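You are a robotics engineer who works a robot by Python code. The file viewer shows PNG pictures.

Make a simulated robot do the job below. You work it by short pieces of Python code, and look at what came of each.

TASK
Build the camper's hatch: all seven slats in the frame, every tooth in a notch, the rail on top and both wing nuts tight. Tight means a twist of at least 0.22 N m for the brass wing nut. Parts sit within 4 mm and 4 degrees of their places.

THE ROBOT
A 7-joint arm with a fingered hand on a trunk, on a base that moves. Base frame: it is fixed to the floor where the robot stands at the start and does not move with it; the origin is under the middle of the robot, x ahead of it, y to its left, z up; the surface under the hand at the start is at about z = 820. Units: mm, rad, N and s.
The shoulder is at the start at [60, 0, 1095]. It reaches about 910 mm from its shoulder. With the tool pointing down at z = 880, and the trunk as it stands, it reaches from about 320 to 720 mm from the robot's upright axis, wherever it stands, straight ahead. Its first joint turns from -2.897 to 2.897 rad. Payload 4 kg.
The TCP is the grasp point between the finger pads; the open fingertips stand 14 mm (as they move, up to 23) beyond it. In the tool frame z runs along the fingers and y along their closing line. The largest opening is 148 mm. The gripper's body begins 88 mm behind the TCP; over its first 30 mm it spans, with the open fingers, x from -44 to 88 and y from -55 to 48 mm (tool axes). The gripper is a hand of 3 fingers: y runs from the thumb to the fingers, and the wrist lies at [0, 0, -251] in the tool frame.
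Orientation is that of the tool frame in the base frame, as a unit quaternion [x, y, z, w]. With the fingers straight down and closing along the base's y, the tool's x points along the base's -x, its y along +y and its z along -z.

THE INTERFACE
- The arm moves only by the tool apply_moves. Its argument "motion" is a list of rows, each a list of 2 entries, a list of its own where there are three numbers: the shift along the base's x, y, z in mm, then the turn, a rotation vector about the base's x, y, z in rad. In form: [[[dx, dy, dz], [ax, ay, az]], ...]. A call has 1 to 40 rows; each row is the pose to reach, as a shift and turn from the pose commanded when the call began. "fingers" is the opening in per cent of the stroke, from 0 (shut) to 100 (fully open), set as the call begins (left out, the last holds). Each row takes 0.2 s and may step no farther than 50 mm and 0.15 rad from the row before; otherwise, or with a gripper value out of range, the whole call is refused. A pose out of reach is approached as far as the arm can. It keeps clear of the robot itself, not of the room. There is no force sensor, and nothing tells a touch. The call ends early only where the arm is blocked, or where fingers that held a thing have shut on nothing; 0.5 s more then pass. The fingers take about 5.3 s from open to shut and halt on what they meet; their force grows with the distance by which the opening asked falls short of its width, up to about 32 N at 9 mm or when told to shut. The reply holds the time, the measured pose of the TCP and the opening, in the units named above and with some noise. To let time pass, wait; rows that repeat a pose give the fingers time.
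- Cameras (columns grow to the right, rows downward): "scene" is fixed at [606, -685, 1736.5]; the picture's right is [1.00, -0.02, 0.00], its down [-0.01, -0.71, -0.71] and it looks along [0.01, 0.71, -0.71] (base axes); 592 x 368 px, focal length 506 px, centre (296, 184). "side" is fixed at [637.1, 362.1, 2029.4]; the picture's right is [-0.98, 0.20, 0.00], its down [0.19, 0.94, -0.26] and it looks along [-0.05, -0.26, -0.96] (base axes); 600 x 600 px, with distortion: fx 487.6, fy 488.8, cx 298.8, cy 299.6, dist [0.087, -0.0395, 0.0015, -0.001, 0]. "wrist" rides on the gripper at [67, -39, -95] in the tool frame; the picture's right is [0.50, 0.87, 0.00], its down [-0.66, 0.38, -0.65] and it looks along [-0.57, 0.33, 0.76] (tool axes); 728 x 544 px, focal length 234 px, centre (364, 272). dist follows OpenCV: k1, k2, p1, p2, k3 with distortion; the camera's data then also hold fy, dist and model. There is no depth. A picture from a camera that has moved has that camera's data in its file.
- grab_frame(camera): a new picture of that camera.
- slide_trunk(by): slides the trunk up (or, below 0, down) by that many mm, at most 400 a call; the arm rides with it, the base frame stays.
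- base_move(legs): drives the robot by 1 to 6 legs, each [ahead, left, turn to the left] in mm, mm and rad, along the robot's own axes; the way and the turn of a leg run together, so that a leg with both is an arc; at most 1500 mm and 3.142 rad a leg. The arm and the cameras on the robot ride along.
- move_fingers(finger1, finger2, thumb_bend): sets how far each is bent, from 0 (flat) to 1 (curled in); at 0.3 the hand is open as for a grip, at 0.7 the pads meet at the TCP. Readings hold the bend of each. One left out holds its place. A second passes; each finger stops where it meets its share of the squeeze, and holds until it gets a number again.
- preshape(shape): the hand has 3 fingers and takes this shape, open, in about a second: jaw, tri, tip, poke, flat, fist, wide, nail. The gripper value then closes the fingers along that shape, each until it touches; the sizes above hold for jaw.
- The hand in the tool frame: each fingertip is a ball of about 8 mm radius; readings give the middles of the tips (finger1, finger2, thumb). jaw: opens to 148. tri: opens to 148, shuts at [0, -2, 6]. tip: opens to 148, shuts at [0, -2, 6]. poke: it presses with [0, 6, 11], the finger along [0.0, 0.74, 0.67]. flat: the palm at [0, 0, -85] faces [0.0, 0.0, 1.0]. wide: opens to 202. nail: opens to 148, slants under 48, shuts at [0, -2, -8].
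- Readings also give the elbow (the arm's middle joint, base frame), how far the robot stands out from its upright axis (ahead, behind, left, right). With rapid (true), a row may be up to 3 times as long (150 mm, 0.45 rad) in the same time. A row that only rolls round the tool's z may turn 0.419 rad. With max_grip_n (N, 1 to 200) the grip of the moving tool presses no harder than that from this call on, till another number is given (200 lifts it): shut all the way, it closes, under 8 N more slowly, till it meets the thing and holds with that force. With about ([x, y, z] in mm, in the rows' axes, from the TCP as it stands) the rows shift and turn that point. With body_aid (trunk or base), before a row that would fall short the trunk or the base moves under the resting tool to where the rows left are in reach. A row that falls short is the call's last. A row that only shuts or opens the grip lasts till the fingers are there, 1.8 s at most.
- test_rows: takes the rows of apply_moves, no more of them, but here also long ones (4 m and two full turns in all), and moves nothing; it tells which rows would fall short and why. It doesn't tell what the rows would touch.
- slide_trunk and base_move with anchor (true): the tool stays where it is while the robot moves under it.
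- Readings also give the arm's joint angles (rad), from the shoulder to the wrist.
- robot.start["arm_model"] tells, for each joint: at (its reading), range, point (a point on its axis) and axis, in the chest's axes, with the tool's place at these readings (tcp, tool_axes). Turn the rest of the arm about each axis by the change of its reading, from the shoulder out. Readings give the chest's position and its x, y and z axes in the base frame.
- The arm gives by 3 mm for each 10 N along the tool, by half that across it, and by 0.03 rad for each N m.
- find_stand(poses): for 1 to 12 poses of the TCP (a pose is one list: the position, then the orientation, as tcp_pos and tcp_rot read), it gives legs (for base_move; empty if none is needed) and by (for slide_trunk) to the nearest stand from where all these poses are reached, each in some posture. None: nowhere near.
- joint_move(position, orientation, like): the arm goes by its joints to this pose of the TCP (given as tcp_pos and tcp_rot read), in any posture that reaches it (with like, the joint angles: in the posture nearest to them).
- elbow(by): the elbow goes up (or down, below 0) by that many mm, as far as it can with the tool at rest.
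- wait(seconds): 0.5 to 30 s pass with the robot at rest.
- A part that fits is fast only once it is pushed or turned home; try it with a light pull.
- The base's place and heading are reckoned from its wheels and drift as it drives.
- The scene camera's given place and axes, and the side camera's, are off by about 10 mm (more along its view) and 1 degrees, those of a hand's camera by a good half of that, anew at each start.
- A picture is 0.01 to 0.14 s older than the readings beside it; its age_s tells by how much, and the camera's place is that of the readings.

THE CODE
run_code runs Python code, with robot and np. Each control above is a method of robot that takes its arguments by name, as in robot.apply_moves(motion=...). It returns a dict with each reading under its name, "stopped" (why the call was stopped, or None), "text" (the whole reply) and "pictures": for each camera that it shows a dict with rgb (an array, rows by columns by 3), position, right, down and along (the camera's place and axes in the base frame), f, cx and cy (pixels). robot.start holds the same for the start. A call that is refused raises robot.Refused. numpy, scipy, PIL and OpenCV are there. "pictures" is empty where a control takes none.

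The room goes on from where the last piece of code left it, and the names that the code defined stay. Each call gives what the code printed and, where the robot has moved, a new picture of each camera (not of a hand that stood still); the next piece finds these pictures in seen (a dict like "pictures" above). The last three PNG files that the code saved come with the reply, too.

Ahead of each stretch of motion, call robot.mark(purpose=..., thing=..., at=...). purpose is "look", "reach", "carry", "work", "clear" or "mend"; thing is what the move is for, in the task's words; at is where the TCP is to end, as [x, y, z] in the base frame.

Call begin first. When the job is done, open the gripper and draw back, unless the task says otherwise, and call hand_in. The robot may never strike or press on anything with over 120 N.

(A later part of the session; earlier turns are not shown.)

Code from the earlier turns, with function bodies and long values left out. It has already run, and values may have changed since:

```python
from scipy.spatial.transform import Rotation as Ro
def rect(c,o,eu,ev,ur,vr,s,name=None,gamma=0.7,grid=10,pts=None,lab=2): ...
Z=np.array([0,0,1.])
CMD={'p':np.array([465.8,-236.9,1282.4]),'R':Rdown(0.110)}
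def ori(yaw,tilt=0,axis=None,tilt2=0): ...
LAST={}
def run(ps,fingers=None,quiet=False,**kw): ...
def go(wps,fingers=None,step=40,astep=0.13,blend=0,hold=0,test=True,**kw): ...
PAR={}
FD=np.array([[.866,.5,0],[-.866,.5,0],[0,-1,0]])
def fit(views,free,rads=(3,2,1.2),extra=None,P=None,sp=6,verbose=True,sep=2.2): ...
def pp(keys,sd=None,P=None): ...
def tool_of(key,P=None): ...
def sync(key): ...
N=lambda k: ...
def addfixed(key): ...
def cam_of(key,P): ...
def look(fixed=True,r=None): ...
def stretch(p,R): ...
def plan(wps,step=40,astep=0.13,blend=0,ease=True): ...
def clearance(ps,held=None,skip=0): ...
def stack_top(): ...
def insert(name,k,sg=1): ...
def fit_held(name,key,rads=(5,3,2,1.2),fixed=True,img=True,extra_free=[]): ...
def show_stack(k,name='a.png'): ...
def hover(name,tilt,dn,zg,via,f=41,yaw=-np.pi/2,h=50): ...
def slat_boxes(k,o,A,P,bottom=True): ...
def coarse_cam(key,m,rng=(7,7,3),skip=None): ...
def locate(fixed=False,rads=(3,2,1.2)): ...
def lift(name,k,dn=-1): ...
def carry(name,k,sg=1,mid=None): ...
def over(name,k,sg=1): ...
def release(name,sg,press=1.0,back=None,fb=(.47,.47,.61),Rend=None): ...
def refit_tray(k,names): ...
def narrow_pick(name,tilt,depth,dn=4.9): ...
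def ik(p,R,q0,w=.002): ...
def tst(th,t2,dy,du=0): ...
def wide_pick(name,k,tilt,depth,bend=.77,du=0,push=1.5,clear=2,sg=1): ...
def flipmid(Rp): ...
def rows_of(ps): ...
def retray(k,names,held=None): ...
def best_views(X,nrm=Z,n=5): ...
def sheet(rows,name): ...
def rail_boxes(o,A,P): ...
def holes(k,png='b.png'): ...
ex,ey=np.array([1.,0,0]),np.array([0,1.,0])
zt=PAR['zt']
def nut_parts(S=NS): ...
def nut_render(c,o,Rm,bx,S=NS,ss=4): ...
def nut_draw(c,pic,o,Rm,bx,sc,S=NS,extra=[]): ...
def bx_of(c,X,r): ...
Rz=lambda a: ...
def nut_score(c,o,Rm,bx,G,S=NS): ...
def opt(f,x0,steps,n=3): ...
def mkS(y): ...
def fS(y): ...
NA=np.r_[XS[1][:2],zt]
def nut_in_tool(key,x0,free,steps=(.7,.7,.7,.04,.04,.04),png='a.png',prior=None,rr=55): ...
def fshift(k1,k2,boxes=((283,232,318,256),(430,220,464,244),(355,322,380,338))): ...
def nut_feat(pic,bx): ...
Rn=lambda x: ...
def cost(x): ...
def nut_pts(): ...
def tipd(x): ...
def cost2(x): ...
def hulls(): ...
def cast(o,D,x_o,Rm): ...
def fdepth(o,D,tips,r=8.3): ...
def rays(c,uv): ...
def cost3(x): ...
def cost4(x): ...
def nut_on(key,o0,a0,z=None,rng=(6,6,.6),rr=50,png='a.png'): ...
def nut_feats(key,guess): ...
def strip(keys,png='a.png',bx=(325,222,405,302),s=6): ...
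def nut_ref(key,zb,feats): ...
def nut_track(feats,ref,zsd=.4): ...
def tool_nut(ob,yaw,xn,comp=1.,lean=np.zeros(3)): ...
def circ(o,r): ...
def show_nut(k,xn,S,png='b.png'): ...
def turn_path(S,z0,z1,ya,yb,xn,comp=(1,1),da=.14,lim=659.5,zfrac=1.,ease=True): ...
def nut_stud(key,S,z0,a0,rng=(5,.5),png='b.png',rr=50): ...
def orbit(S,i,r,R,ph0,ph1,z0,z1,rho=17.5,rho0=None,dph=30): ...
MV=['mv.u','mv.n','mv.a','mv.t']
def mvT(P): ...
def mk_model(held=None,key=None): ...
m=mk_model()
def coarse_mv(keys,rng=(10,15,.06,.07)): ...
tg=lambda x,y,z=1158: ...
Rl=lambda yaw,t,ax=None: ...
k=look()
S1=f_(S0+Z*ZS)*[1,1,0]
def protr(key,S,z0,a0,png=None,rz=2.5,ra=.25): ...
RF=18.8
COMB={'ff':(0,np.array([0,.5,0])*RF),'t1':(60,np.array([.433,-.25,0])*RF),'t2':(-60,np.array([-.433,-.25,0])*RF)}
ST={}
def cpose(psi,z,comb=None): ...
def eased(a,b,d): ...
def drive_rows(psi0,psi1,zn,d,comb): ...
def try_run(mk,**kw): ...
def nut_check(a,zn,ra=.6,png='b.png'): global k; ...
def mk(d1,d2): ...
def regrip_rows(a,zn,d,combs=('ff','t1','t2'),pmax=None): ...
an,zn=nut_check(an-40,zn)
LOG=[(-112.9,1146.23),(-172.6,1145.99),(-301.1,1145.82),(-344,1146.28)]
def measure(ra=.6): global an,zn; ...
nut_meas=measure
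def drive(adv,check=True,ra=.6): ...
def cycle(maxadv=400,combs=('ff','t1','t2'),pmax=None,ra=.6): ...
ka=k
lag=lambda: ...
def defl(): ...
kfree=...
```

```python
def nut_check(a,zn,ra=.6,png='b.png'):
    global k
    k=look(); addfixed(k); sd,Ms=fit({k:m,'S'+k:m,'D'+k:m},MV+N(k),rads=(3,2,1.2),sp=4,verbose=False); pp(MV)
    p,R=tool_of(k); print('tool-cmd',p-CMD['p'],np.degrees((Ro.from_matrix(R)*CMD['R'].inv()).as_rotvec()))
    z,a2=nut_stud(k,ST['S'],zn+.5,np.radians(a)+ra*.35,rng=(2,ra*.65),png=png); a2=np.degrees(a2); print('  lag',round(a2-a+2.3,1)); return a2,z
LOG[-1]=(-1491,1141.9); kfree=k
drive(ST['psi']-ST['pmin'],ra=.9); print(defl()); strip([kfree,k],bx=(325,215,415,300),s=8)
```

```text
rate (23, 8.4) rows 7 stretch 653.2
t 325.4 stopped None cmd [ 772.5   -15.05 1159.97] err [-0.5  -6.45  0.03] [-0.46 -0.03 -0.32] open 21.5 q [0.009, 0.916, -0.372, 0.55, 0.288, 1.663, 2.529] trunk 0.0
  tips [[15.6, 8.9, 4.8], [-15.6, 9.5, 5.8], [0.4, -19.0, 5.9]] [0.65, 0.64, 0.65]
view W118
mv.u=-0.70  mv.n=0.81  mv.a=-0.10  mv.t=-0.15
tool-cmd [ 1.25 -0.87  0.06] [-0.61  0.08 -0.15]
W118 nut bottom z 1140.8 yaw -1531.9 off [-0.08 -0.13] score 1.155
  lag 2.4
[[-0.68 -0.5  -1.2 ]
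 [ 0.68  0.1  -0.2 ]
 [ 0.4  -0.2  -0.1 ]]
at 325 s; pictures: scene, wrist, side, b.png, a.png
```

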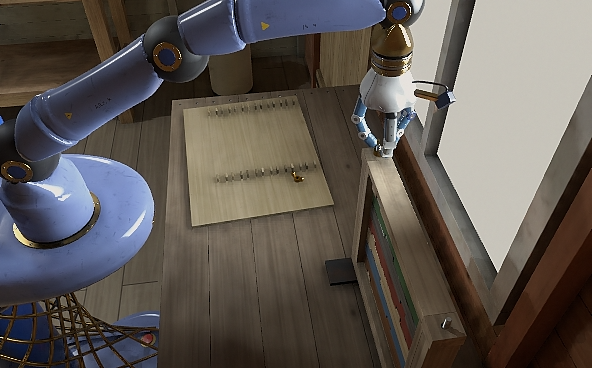

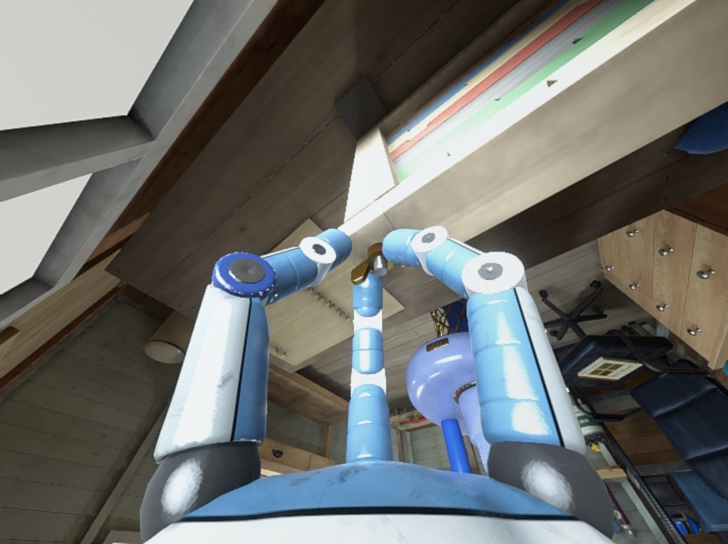

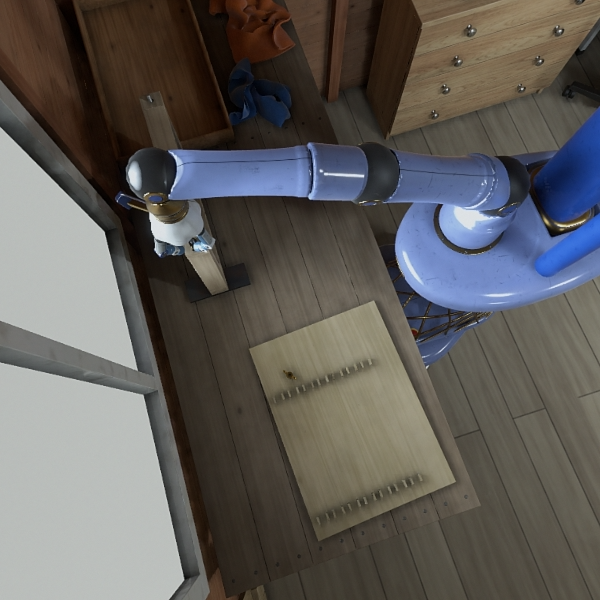

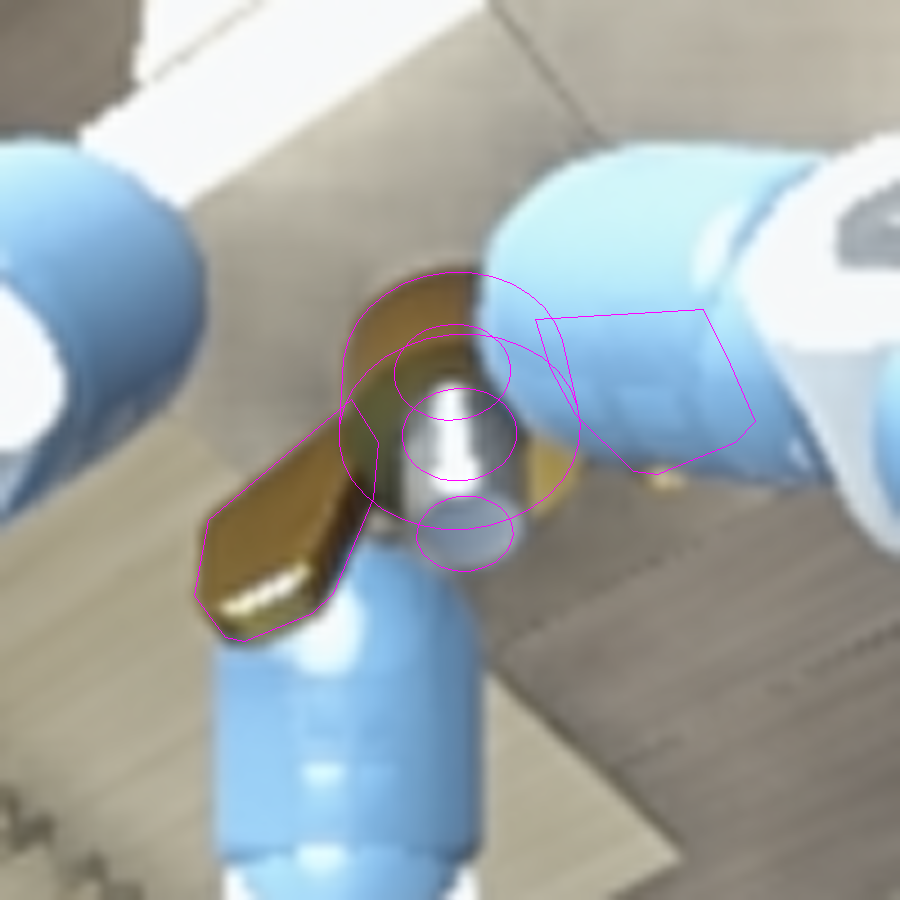

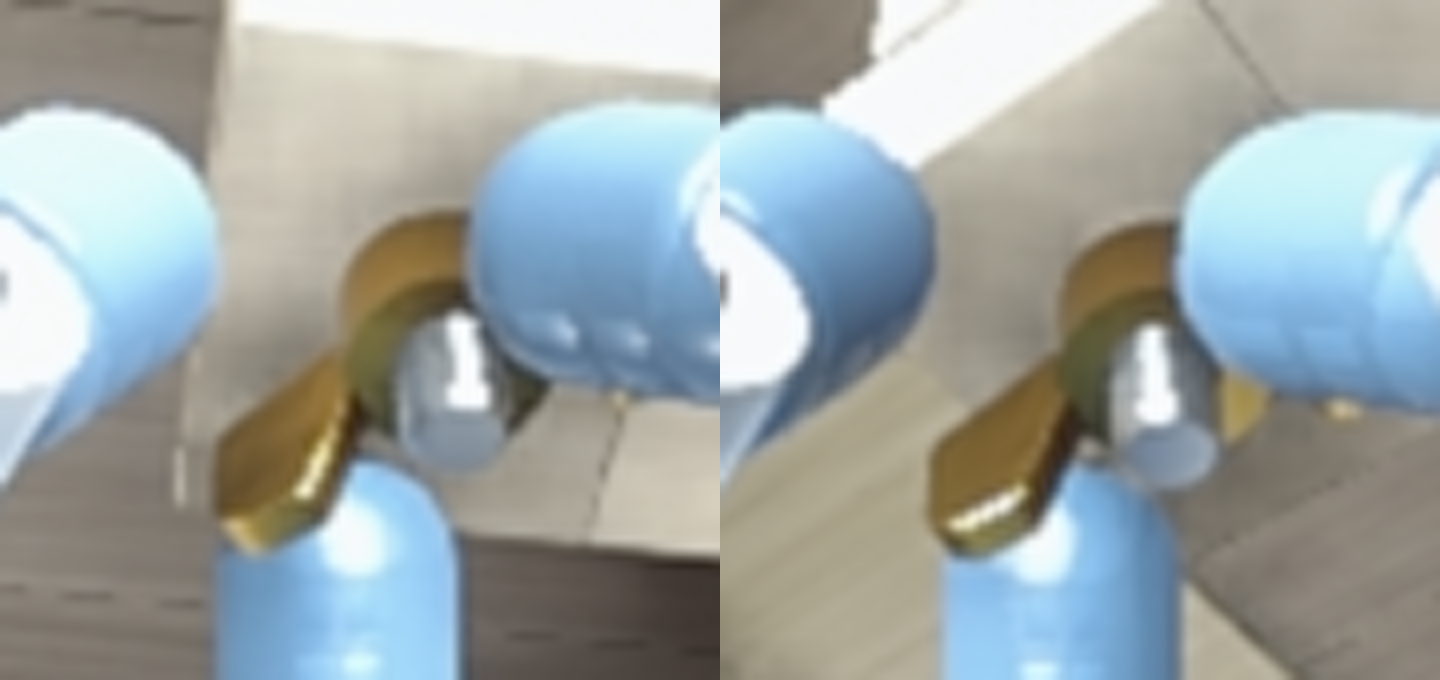

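```python
ST['zn']=1141.5
cycle(maxadv=36,combs=('ff',),ra=1.0); print(defl())
while lag()<7 and np.linalg.norm(defl(),axis=1).max()<2.5 and ST['psi']-ST['pmin']>10:
    kfree=k; drive(min(36,ST['psi']-ST['pmin']),ra=.9); print(defl())
strip([kfree,k],bx=(325,215,415,300),s=8)
```

```text
psi -36.9 ff adv 36
stretch 658.6
t 330.7 stopped None cmd [ 754.99  -19.2  1158.94] err [ 0.61 -6.6  -0.74] [ 0.45 -0.08 -0.09] open 20.8 q [0.127, 0.78, -0.003, 0.778, 0.01, 1.545, 0.038] trunk 0.0
  tips [[17.1, 8.0, 5.8], [-16.6, 11.1, 6.1], [0.4, -19.0, 5.9]] [0.64, 0.63, 0.65]
view W119
mv.u=-0.64  mv.n=0.60  mv.a=-0.17  mv.t=-0.06
tool-cmd [-0.81 -2.18 -0.11] [ 0.56 -0.1   0.11]
W119 nut bottom z 1143.36 yaw -1556.7 off [-0.47 -0.27] score 1.269
  lag 11.0
[[ 0.82 -1.4  -0.2 ]
 [-0.32  1.7   0.1 ]
 [ 0.4  -0.2  -0.1 ]]
at 331 s; pictures: scene, wrist, side, b.png, a.png
```

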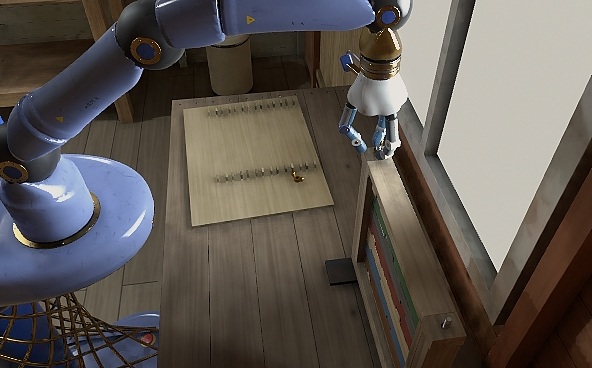

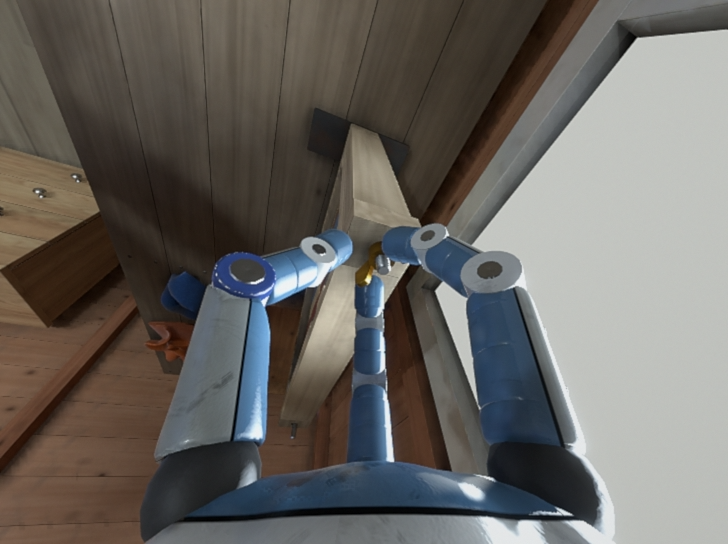

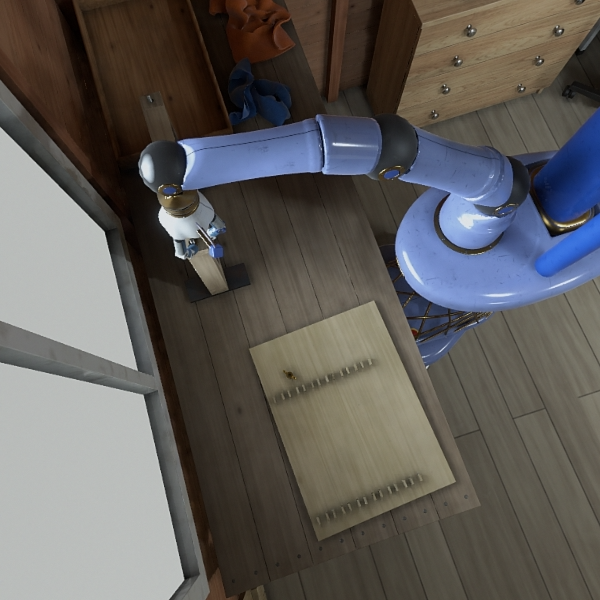

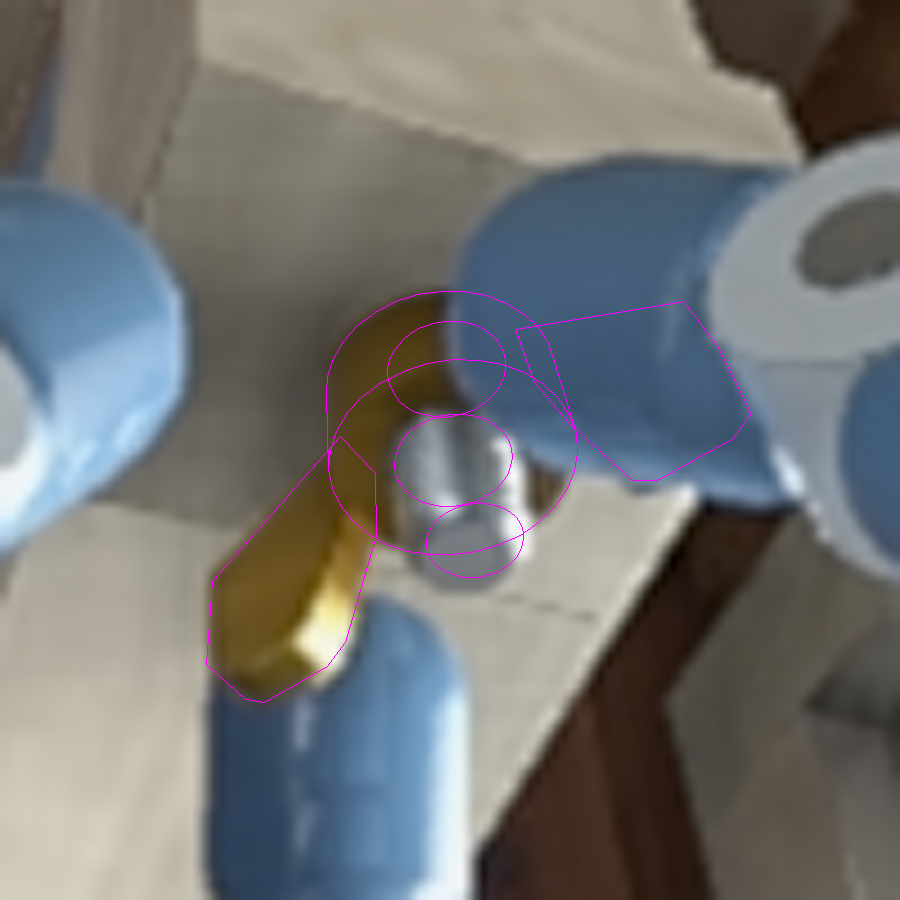

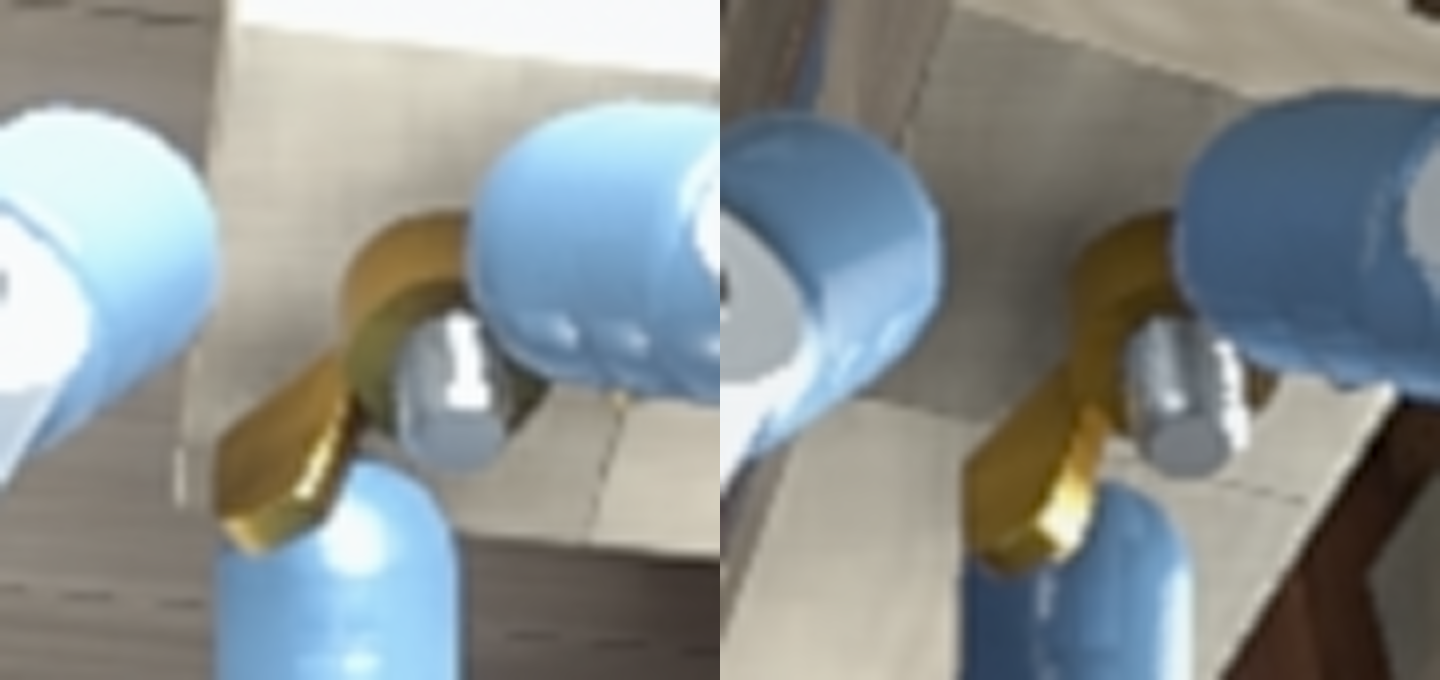

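```python
kfree=k; drive(36,ra=1.1); print(defl()); strip([kfree,k],bx=(325,215,415,300),s=8)
```

```text
rate (23, 8.4) rows 6 stretch 638.7
t 332.5 stopped None cmd [ 757.1   -13.79 1158.96] err [ 0.1  -6.41  1.14] [ 0.01 -0.21  0.46] open 20.9 q [0.07, 0.787, -0.11, 0.768, 0.079, 1.548, 0.639] trunk 0.0
  tips [[17.3, 6.6, 4.5], [-16.4, 12.0, 5.9], [0.4, -19.0, 5.9]] [0.65, 0.63, 0.65]
view W120
mv.u=-0.61  mv.n=0.94  mv.a=-0.12  mv.t=-0.15
tool-cmd [-0.24 -0.76  1.06] [ 0.11 -0.23  0.6 ]
W120 nut bottom z 1143.66 yaw -1585.7 off [ 0.83 -0.26] score 1.155
  lag 18.0
[[ 1.02 -2.8  -1.5 ]
 [-0.12  2.6  -0.1 ]
 [ 0.4  -0.2  -0.1 ]]
at 333 s; pictures: scene, wrist, side, b.png, a.png
```

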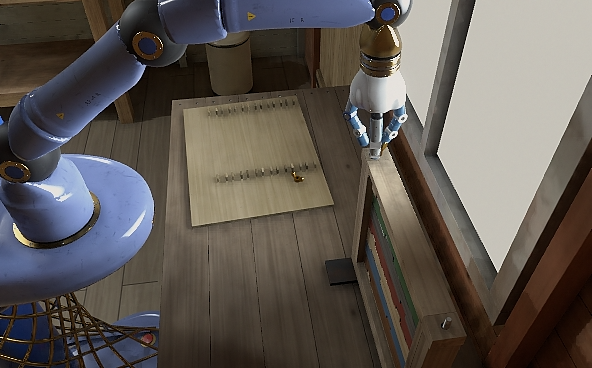

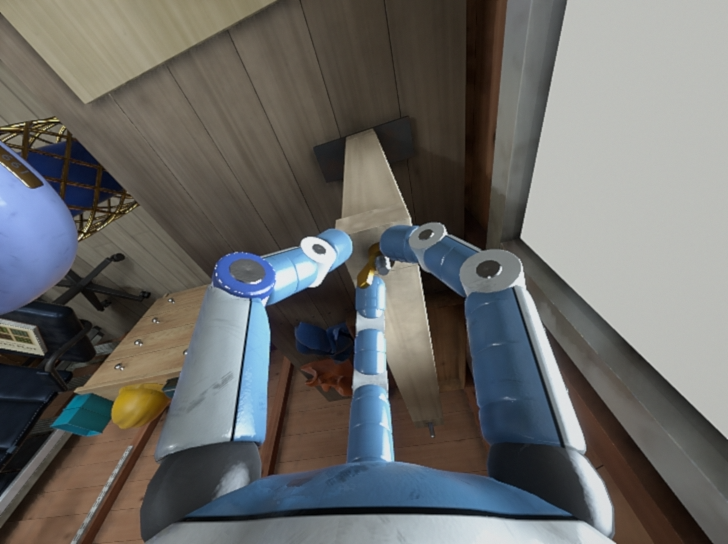

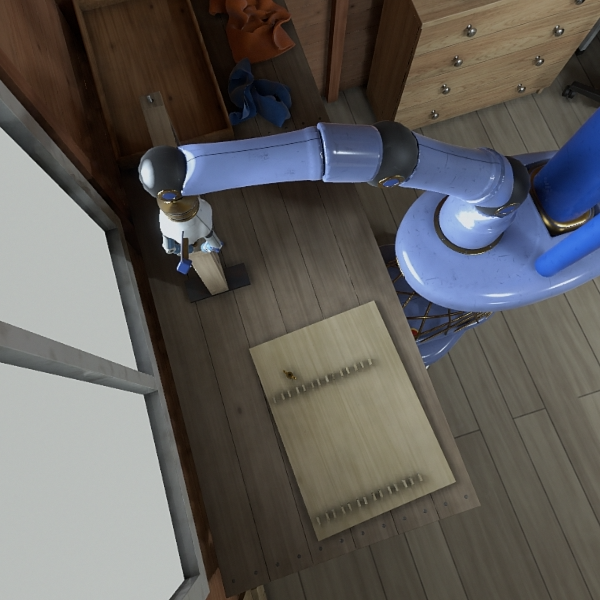

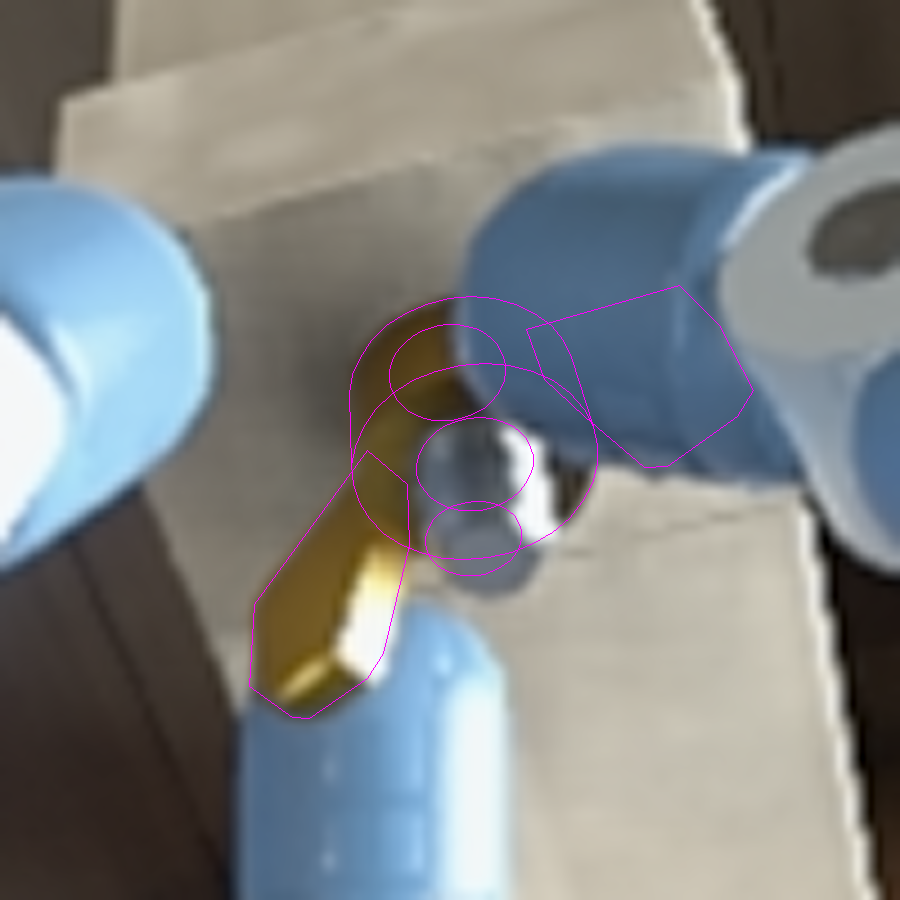

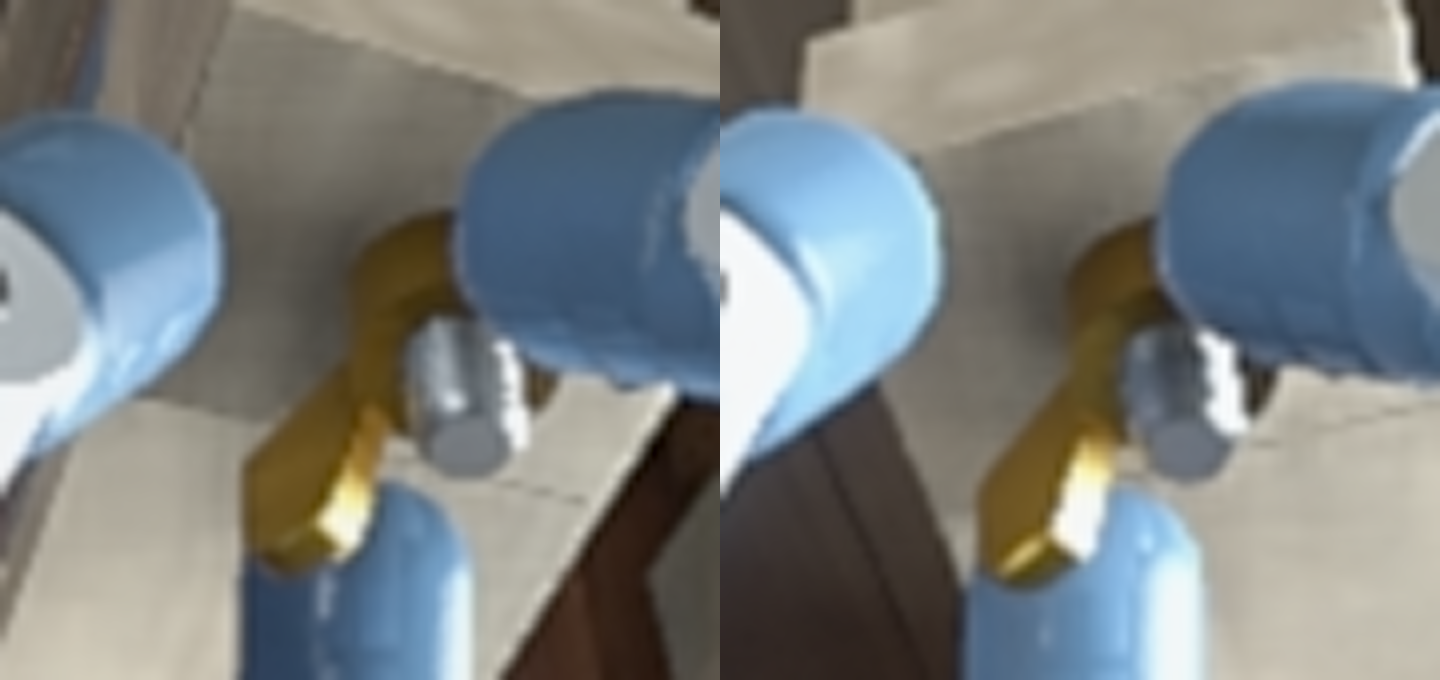

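```python
kfree=k; drive(40,ra=1.2); print(defl()); strip([kfree,k],bx=(325,215,415,300),s=8)
```

```text
rate (23, 8.4) rows 6 stretch 643.8
t 334.2 stopped None cmd [ 762.63  -10.52 1159.04] err [ 0.37 -6.18  0.96] [-0.33 -0.36  0.86] open 20.4 q [0.024, 0.822, -0.223, 0.712, 0.162, 1.574, 1.306] trunk 0.0
  tips [[17.1, 2.8, 5.6], [-17.0, 16.0, 7.1], [0.4, -19.0, 5.9]] [0.66, 0.62, 0.65]
view W121
mv.u=-0.70  mv.n=0.76  mv.a=-0.08  mv.t=-0.14
tool-cmd [ 0.07 -0.27  0.69] [-0.16 -0.33  0.98]
W121 nut bottom z 1141.99 yaw -1610.7 off [ 0.64 -0.8 ] score 1.093
  lag 33.0
[[ 0.82 -6.6  -0.4 ]
 [-0.72  6.6   1.1 ]
 [ 0.4  -0.2  -0.1 ]]
at 334 s; pictures: scene, wrist, side, b.png, a.png
```

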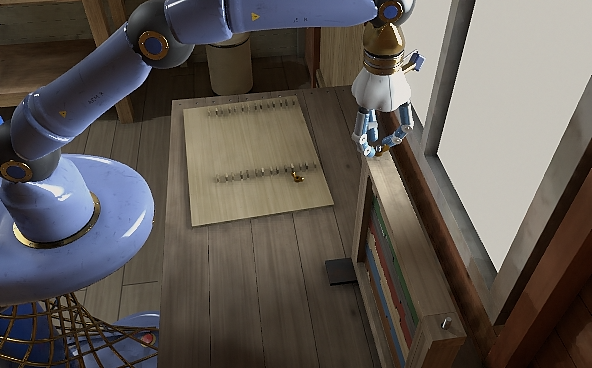

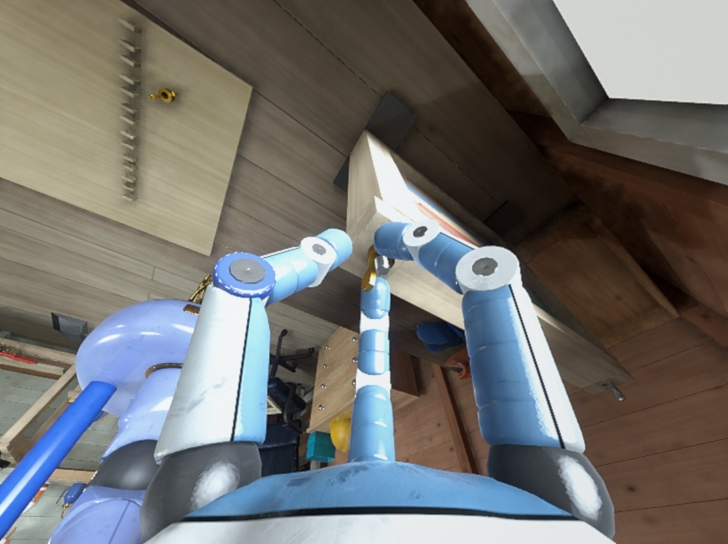

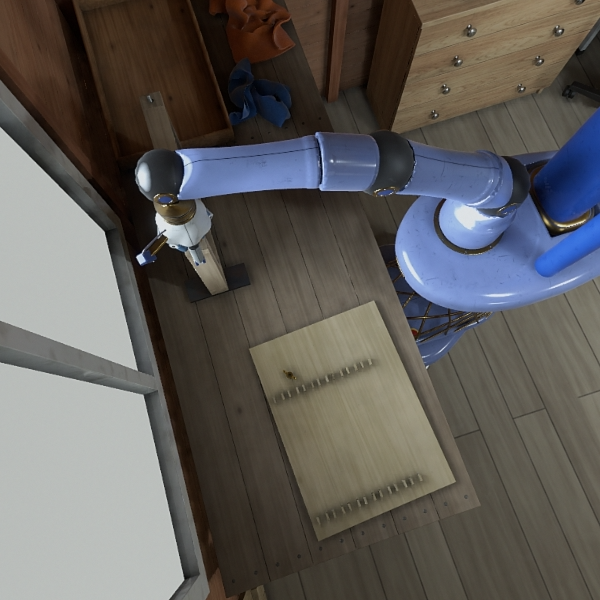

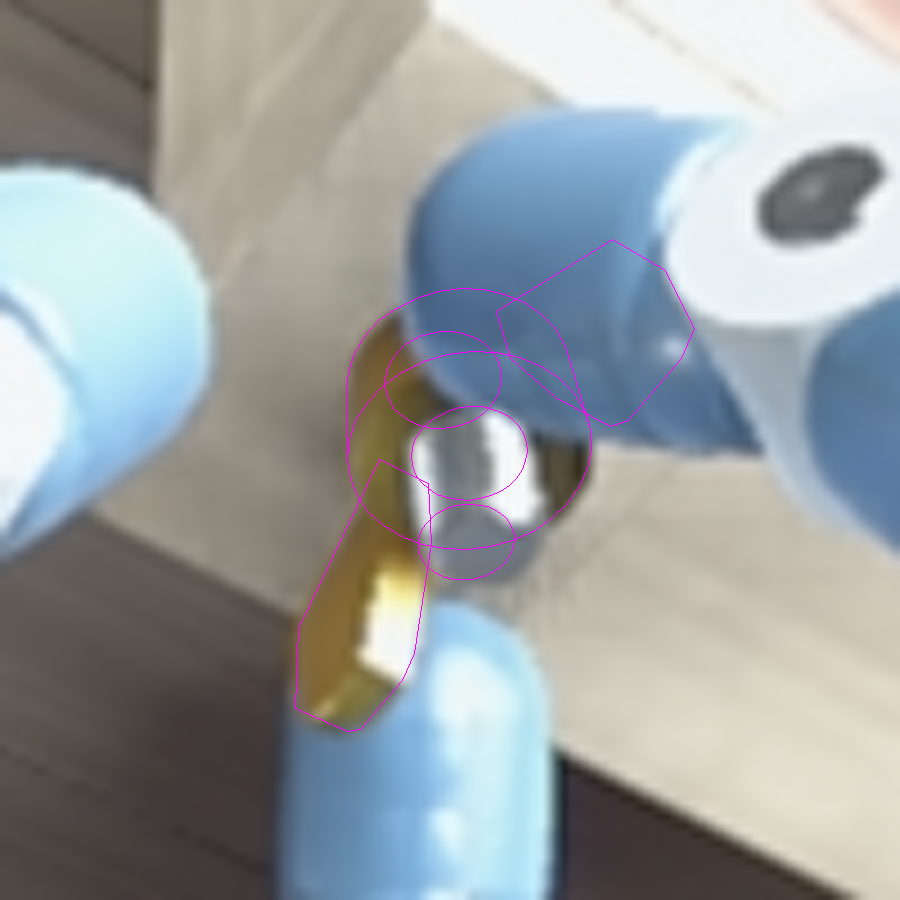

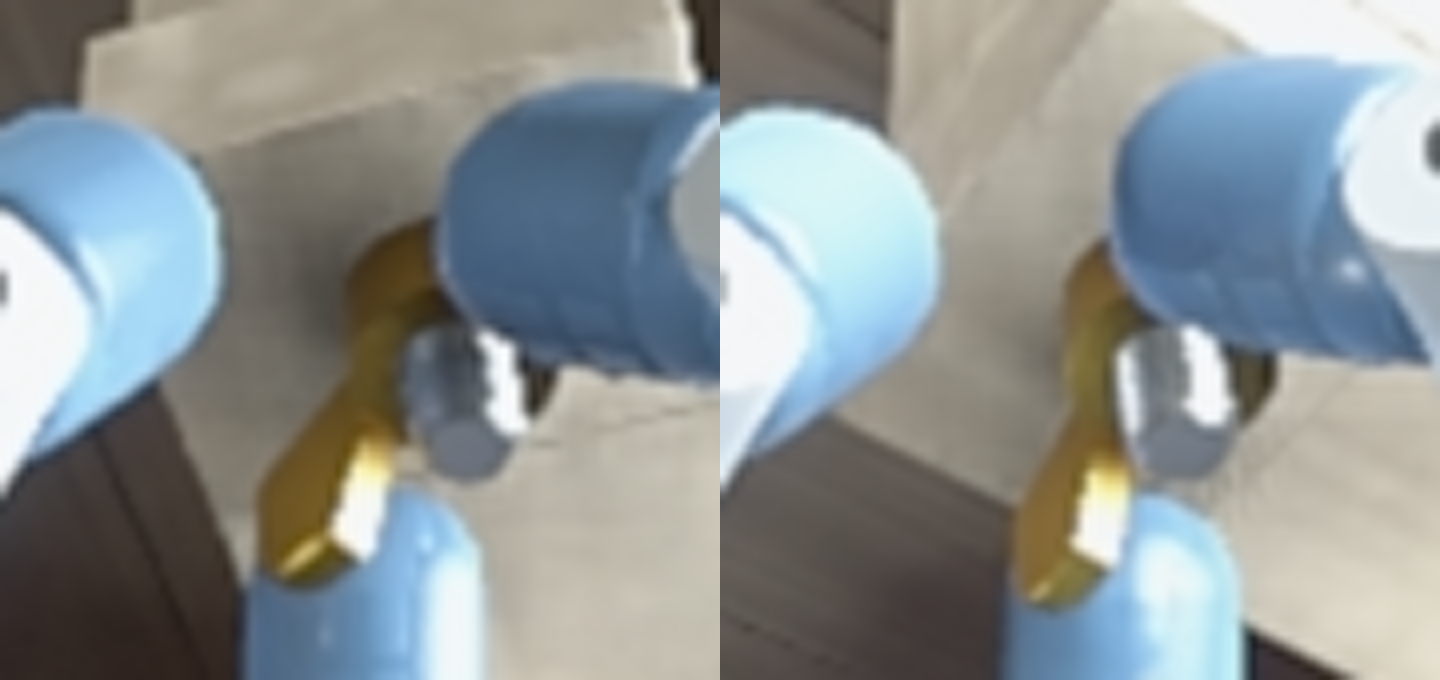

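```python
ktight=k; p0=ST['psi']
robot.mark(purpose="clear",thing="wing nut",at=[float(x) for x in ST['S']+Z*1185])
ps=[cpose(y,1153.3) for y in eased(p0,p0+42,8.4)[0][:-1]]+[cpose(p0+44,1156),cpose(p0+49,1164),cpose(p0+55,1174),cpose(p0+60,1179)]
print(max(stretch(*q) for q in ps)); assert 'every row' in robot.test_rows(motion=rows_of(ps))['text']
run(ps); ST['psi']=p0+60
k=look(); addfixed(k); sd,Ms=fit({k:m,'S'+k:m,'D'+k:m},MV+N(k),rads=(3,2,1.2),sp=4); pp(MV)
p,R=tool_of(k); print('tool-cmd',p-CMD['p'],np.degrees((Ro.from_matrix(R)*CMD['R'].inv()).as_rotvec()))
zL,aL,_=protr(k,ST['S'],1141.5,np.radians(-1610),'b.png',ra=.4); kL=k
cir=[(NA[0]+r*np.cos(np.radians(a)),NA[1]+r*np.sin(np.radians(a))) for a in (107,-13,227) for r in (19,25.3,32.5)]
sheet([[rect(cam_of(key,PAR),Z*(zt+12),ex,ey,(595,670),(205,290),8,None,grid=10,gamma=1,pts=cir) for key in ('W87','W94')]],'a.png')
```

```text
647.7212933595101
t 336.5 stopped None cmd [ 755.5   -16.63 1184.65] err [-0.   -6.77  1.65] [ 0.   -0.34  0.01] open 19.9 q [0.101, 0.799, -0.056, 0.661, 0.044, 1.635, 0.309] trunk 0.0
  tips [[17.2, 9.8, 6.9], [-16.0, 7.4, 5.5], [0.4, -19.0, 5.9]] [0.64, 0.65, 0.65]
view W122
{'W122': (269, 0.53), 'SW122': (937, 0.23), 'DW122': (578, 0.2)}
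mv.u=-0.72  mv.n=0.73  mv.a=-0.19  mv.t=-0.09
tool-cmd [-0.34 -1.24  1.55] [ 0.17 -0.43  0.19]
W122 stud off [ 0.6  -1.41  3.21] nut bottom 1143.55 yaw -1615.1 side -0.75 score 1.82
at 336 s; pictures: scene, wrist, side, b.png, a.png
```

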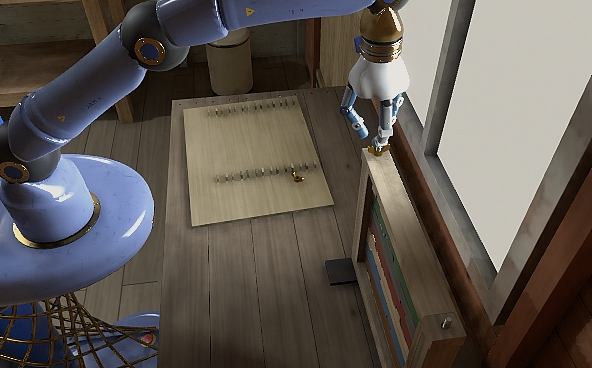

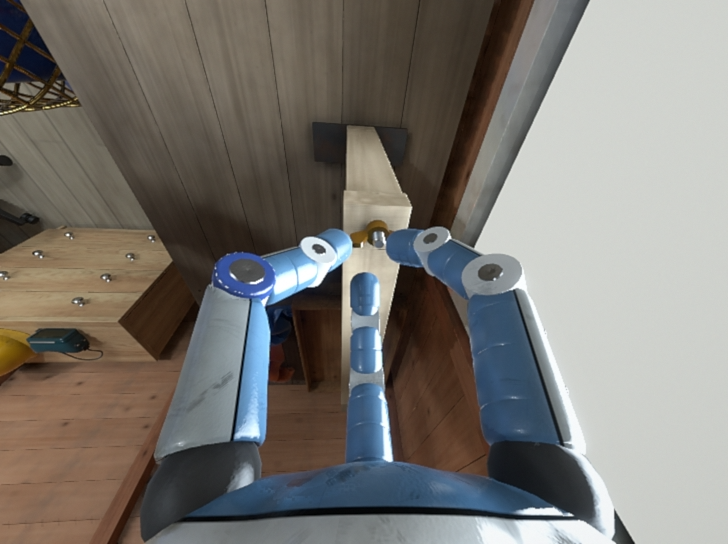

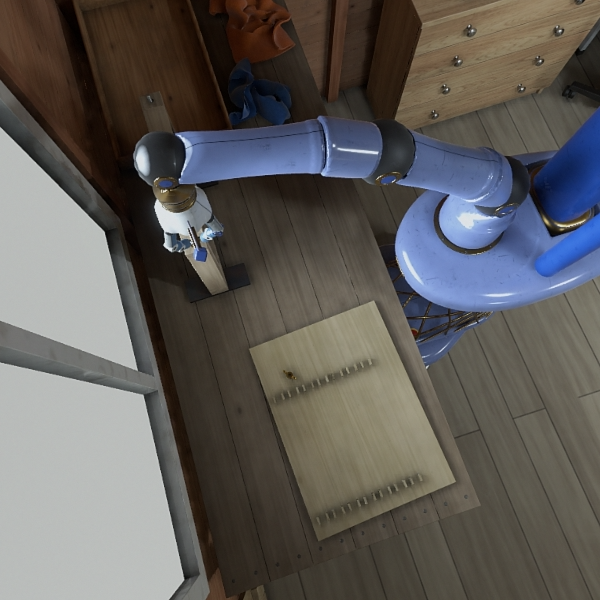

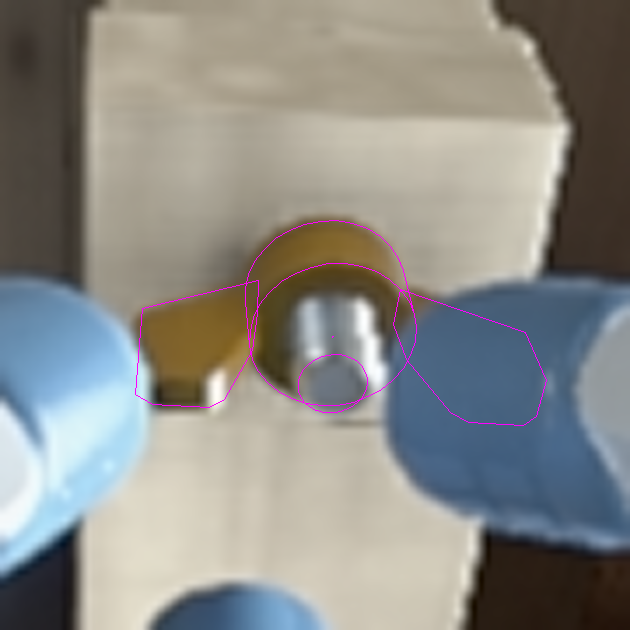

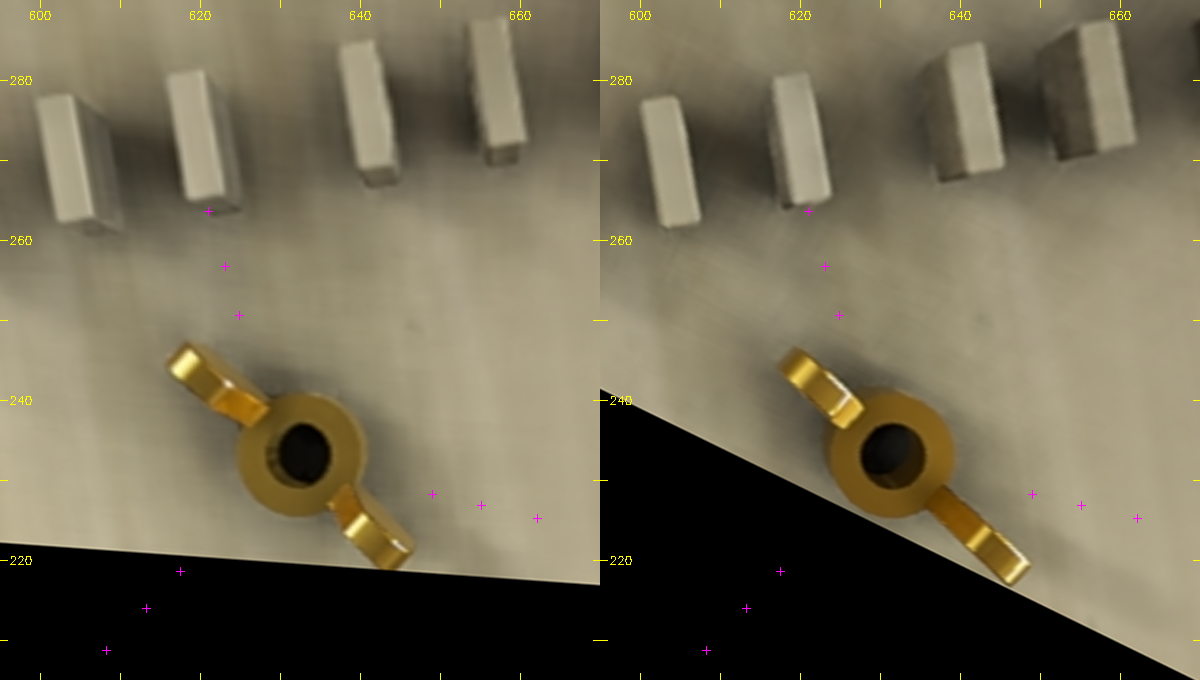

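```python
NA=np.array([631.2,232.7,zt]); aA=np.radians(-42.5); sync(k)
robot.mark(purpose="reach",thing="wing nut",at=[float(x) for x in NA+Z*12.3])
Rg=ori(aA)
wps=[(np.array([715,70,1180.]),ori(np.radians(-95)),34),(NA+Z*75+np.array([3,-6,0]),Rg,42),(NA+Z*38,Rg,22)]
ps=plan(wps,40,.13,1.3); cl=clearance(ps); print(cl,max(stretch(*q) for q in ps)); assert min(cl[2:])[0]>12
go(wps,blend=1.3)
k=look(False); sd,Ms=fit({k:m},N(k),rads=(3,2,1.2),sp=4)
NA,aA=nut_on(k,NA,aA,rng=(4,4,.3)); kfree=k
```

```text
sync [-0.34 -1.24  1.55] [ 0.17 -0.43  0.19]
[(15, 'stud'), (30, 'stud'), (44, 'stud'), (51, 'rail'), (60, 'rail'), (77, 'rail'), (102, 'rail'), (126, 'rail'), (144, 'tray'), (110, 'tray'), (79, 'tray'), (51, 'tray'), (35, 'tray'), (26, 'tray'), (23, 'tray')] 641.7233091829518
t 339.7 stopped None cmd [631.2  232.7  870.02] err [ 0.3  -4.7  -1.12] [-0.11  0.04 -0.21] open 19.9 q [-0.255, 0.909, 0.169, 1.503, -0.197, 0.747, -0.213] trunk 0.0
  tips [[15.9, 10.1, 5.4], [-15.7, 8.9, 6.1], [0.4, -19.0, 5.9]] [0.64, 0.64, 0.65]
view W123
{'W123': (268, 0.39)}
W123 nut [631.45 232.7  832.02] -43.6 score 1.728
at 340 s; pictures: scene, wrist, side, a.png
```

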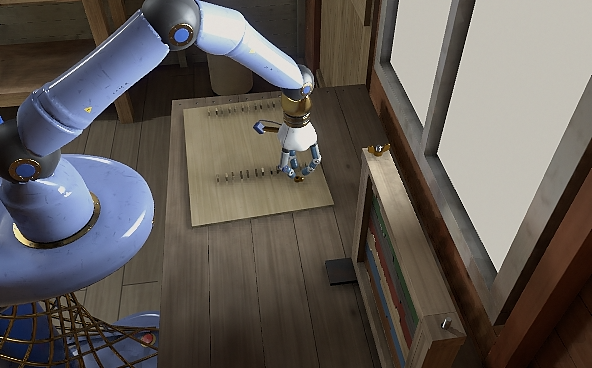

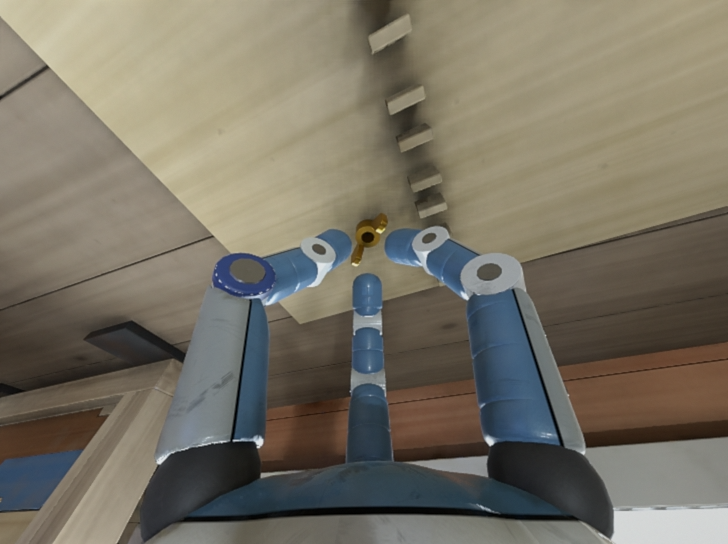

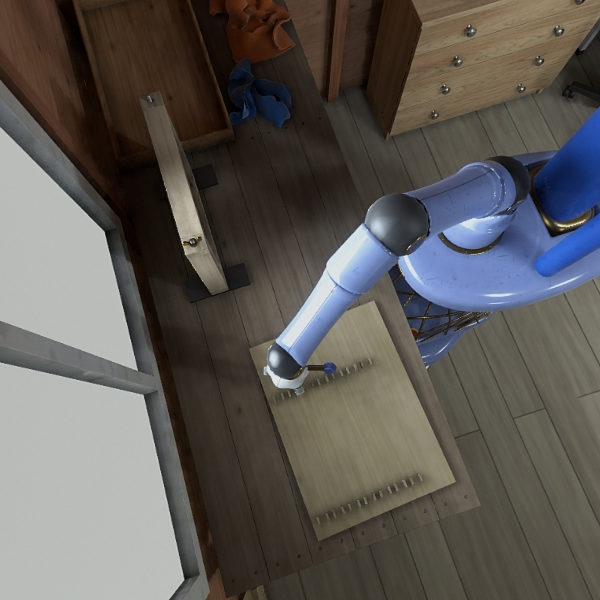

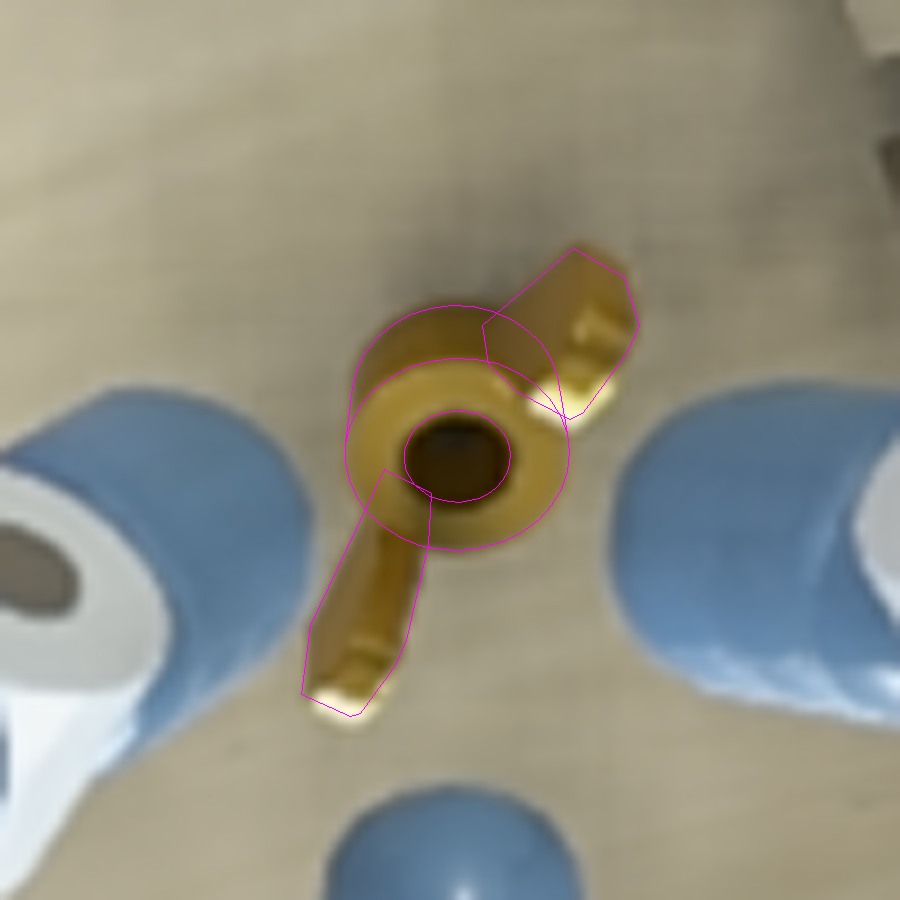

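```python
sync(k); Rg=ori(aA); g=NA+Rg.apply([0,1.4,0])
go([(g+Z*17,Rg,7),(g+Z*11.2,Rg,2.5)])
k=look(False); FB=((300,238,332,262),(412,226,444,250),(355,314,380,330)); print(fshift(kfree,k,FB))
sd,Ms=fit({k:m},N(k),rads=(3,2,1.2),sp=4); print(tool_of(k)[0]-g)
xn=nut_in_tool(k,[0,-1,12.2,0,0,0],[0,1,5],png='b.png')
```

```text
sync [-0.96 -0.81 -0.45] [-0.03  0.03 -0.13]
t 341.8 stopped None cmd [632.41 233.72 843.22] err [ 2.39 -4.42  0.78] [ 0.09  0.21 -0.23] open 20.6 q [-0.264, 0.97, 0.159, 1.47, -0.195, 0.717, -0.197] trunk 0.0
  tips [[14.6, 8.9, 5.3], [-15.7, 8.9, 6.1], [0.4, -19.0, 5.9]] [0.65, 0.64, 0.65]
view W124
[[ 0.    0.12]
 [-2.75  2.5 ]
 [-0.12  0.  ]]
{'W124': (234, 0.45)}
[ 0.67  0.38 12.6 ]
 nut in tool [ 0.2  -1.66 12.2 ] deg [ 0.    0.   -0.36] score 1.65
at 342 s; pictures: scene, wrist, side, b.png
```

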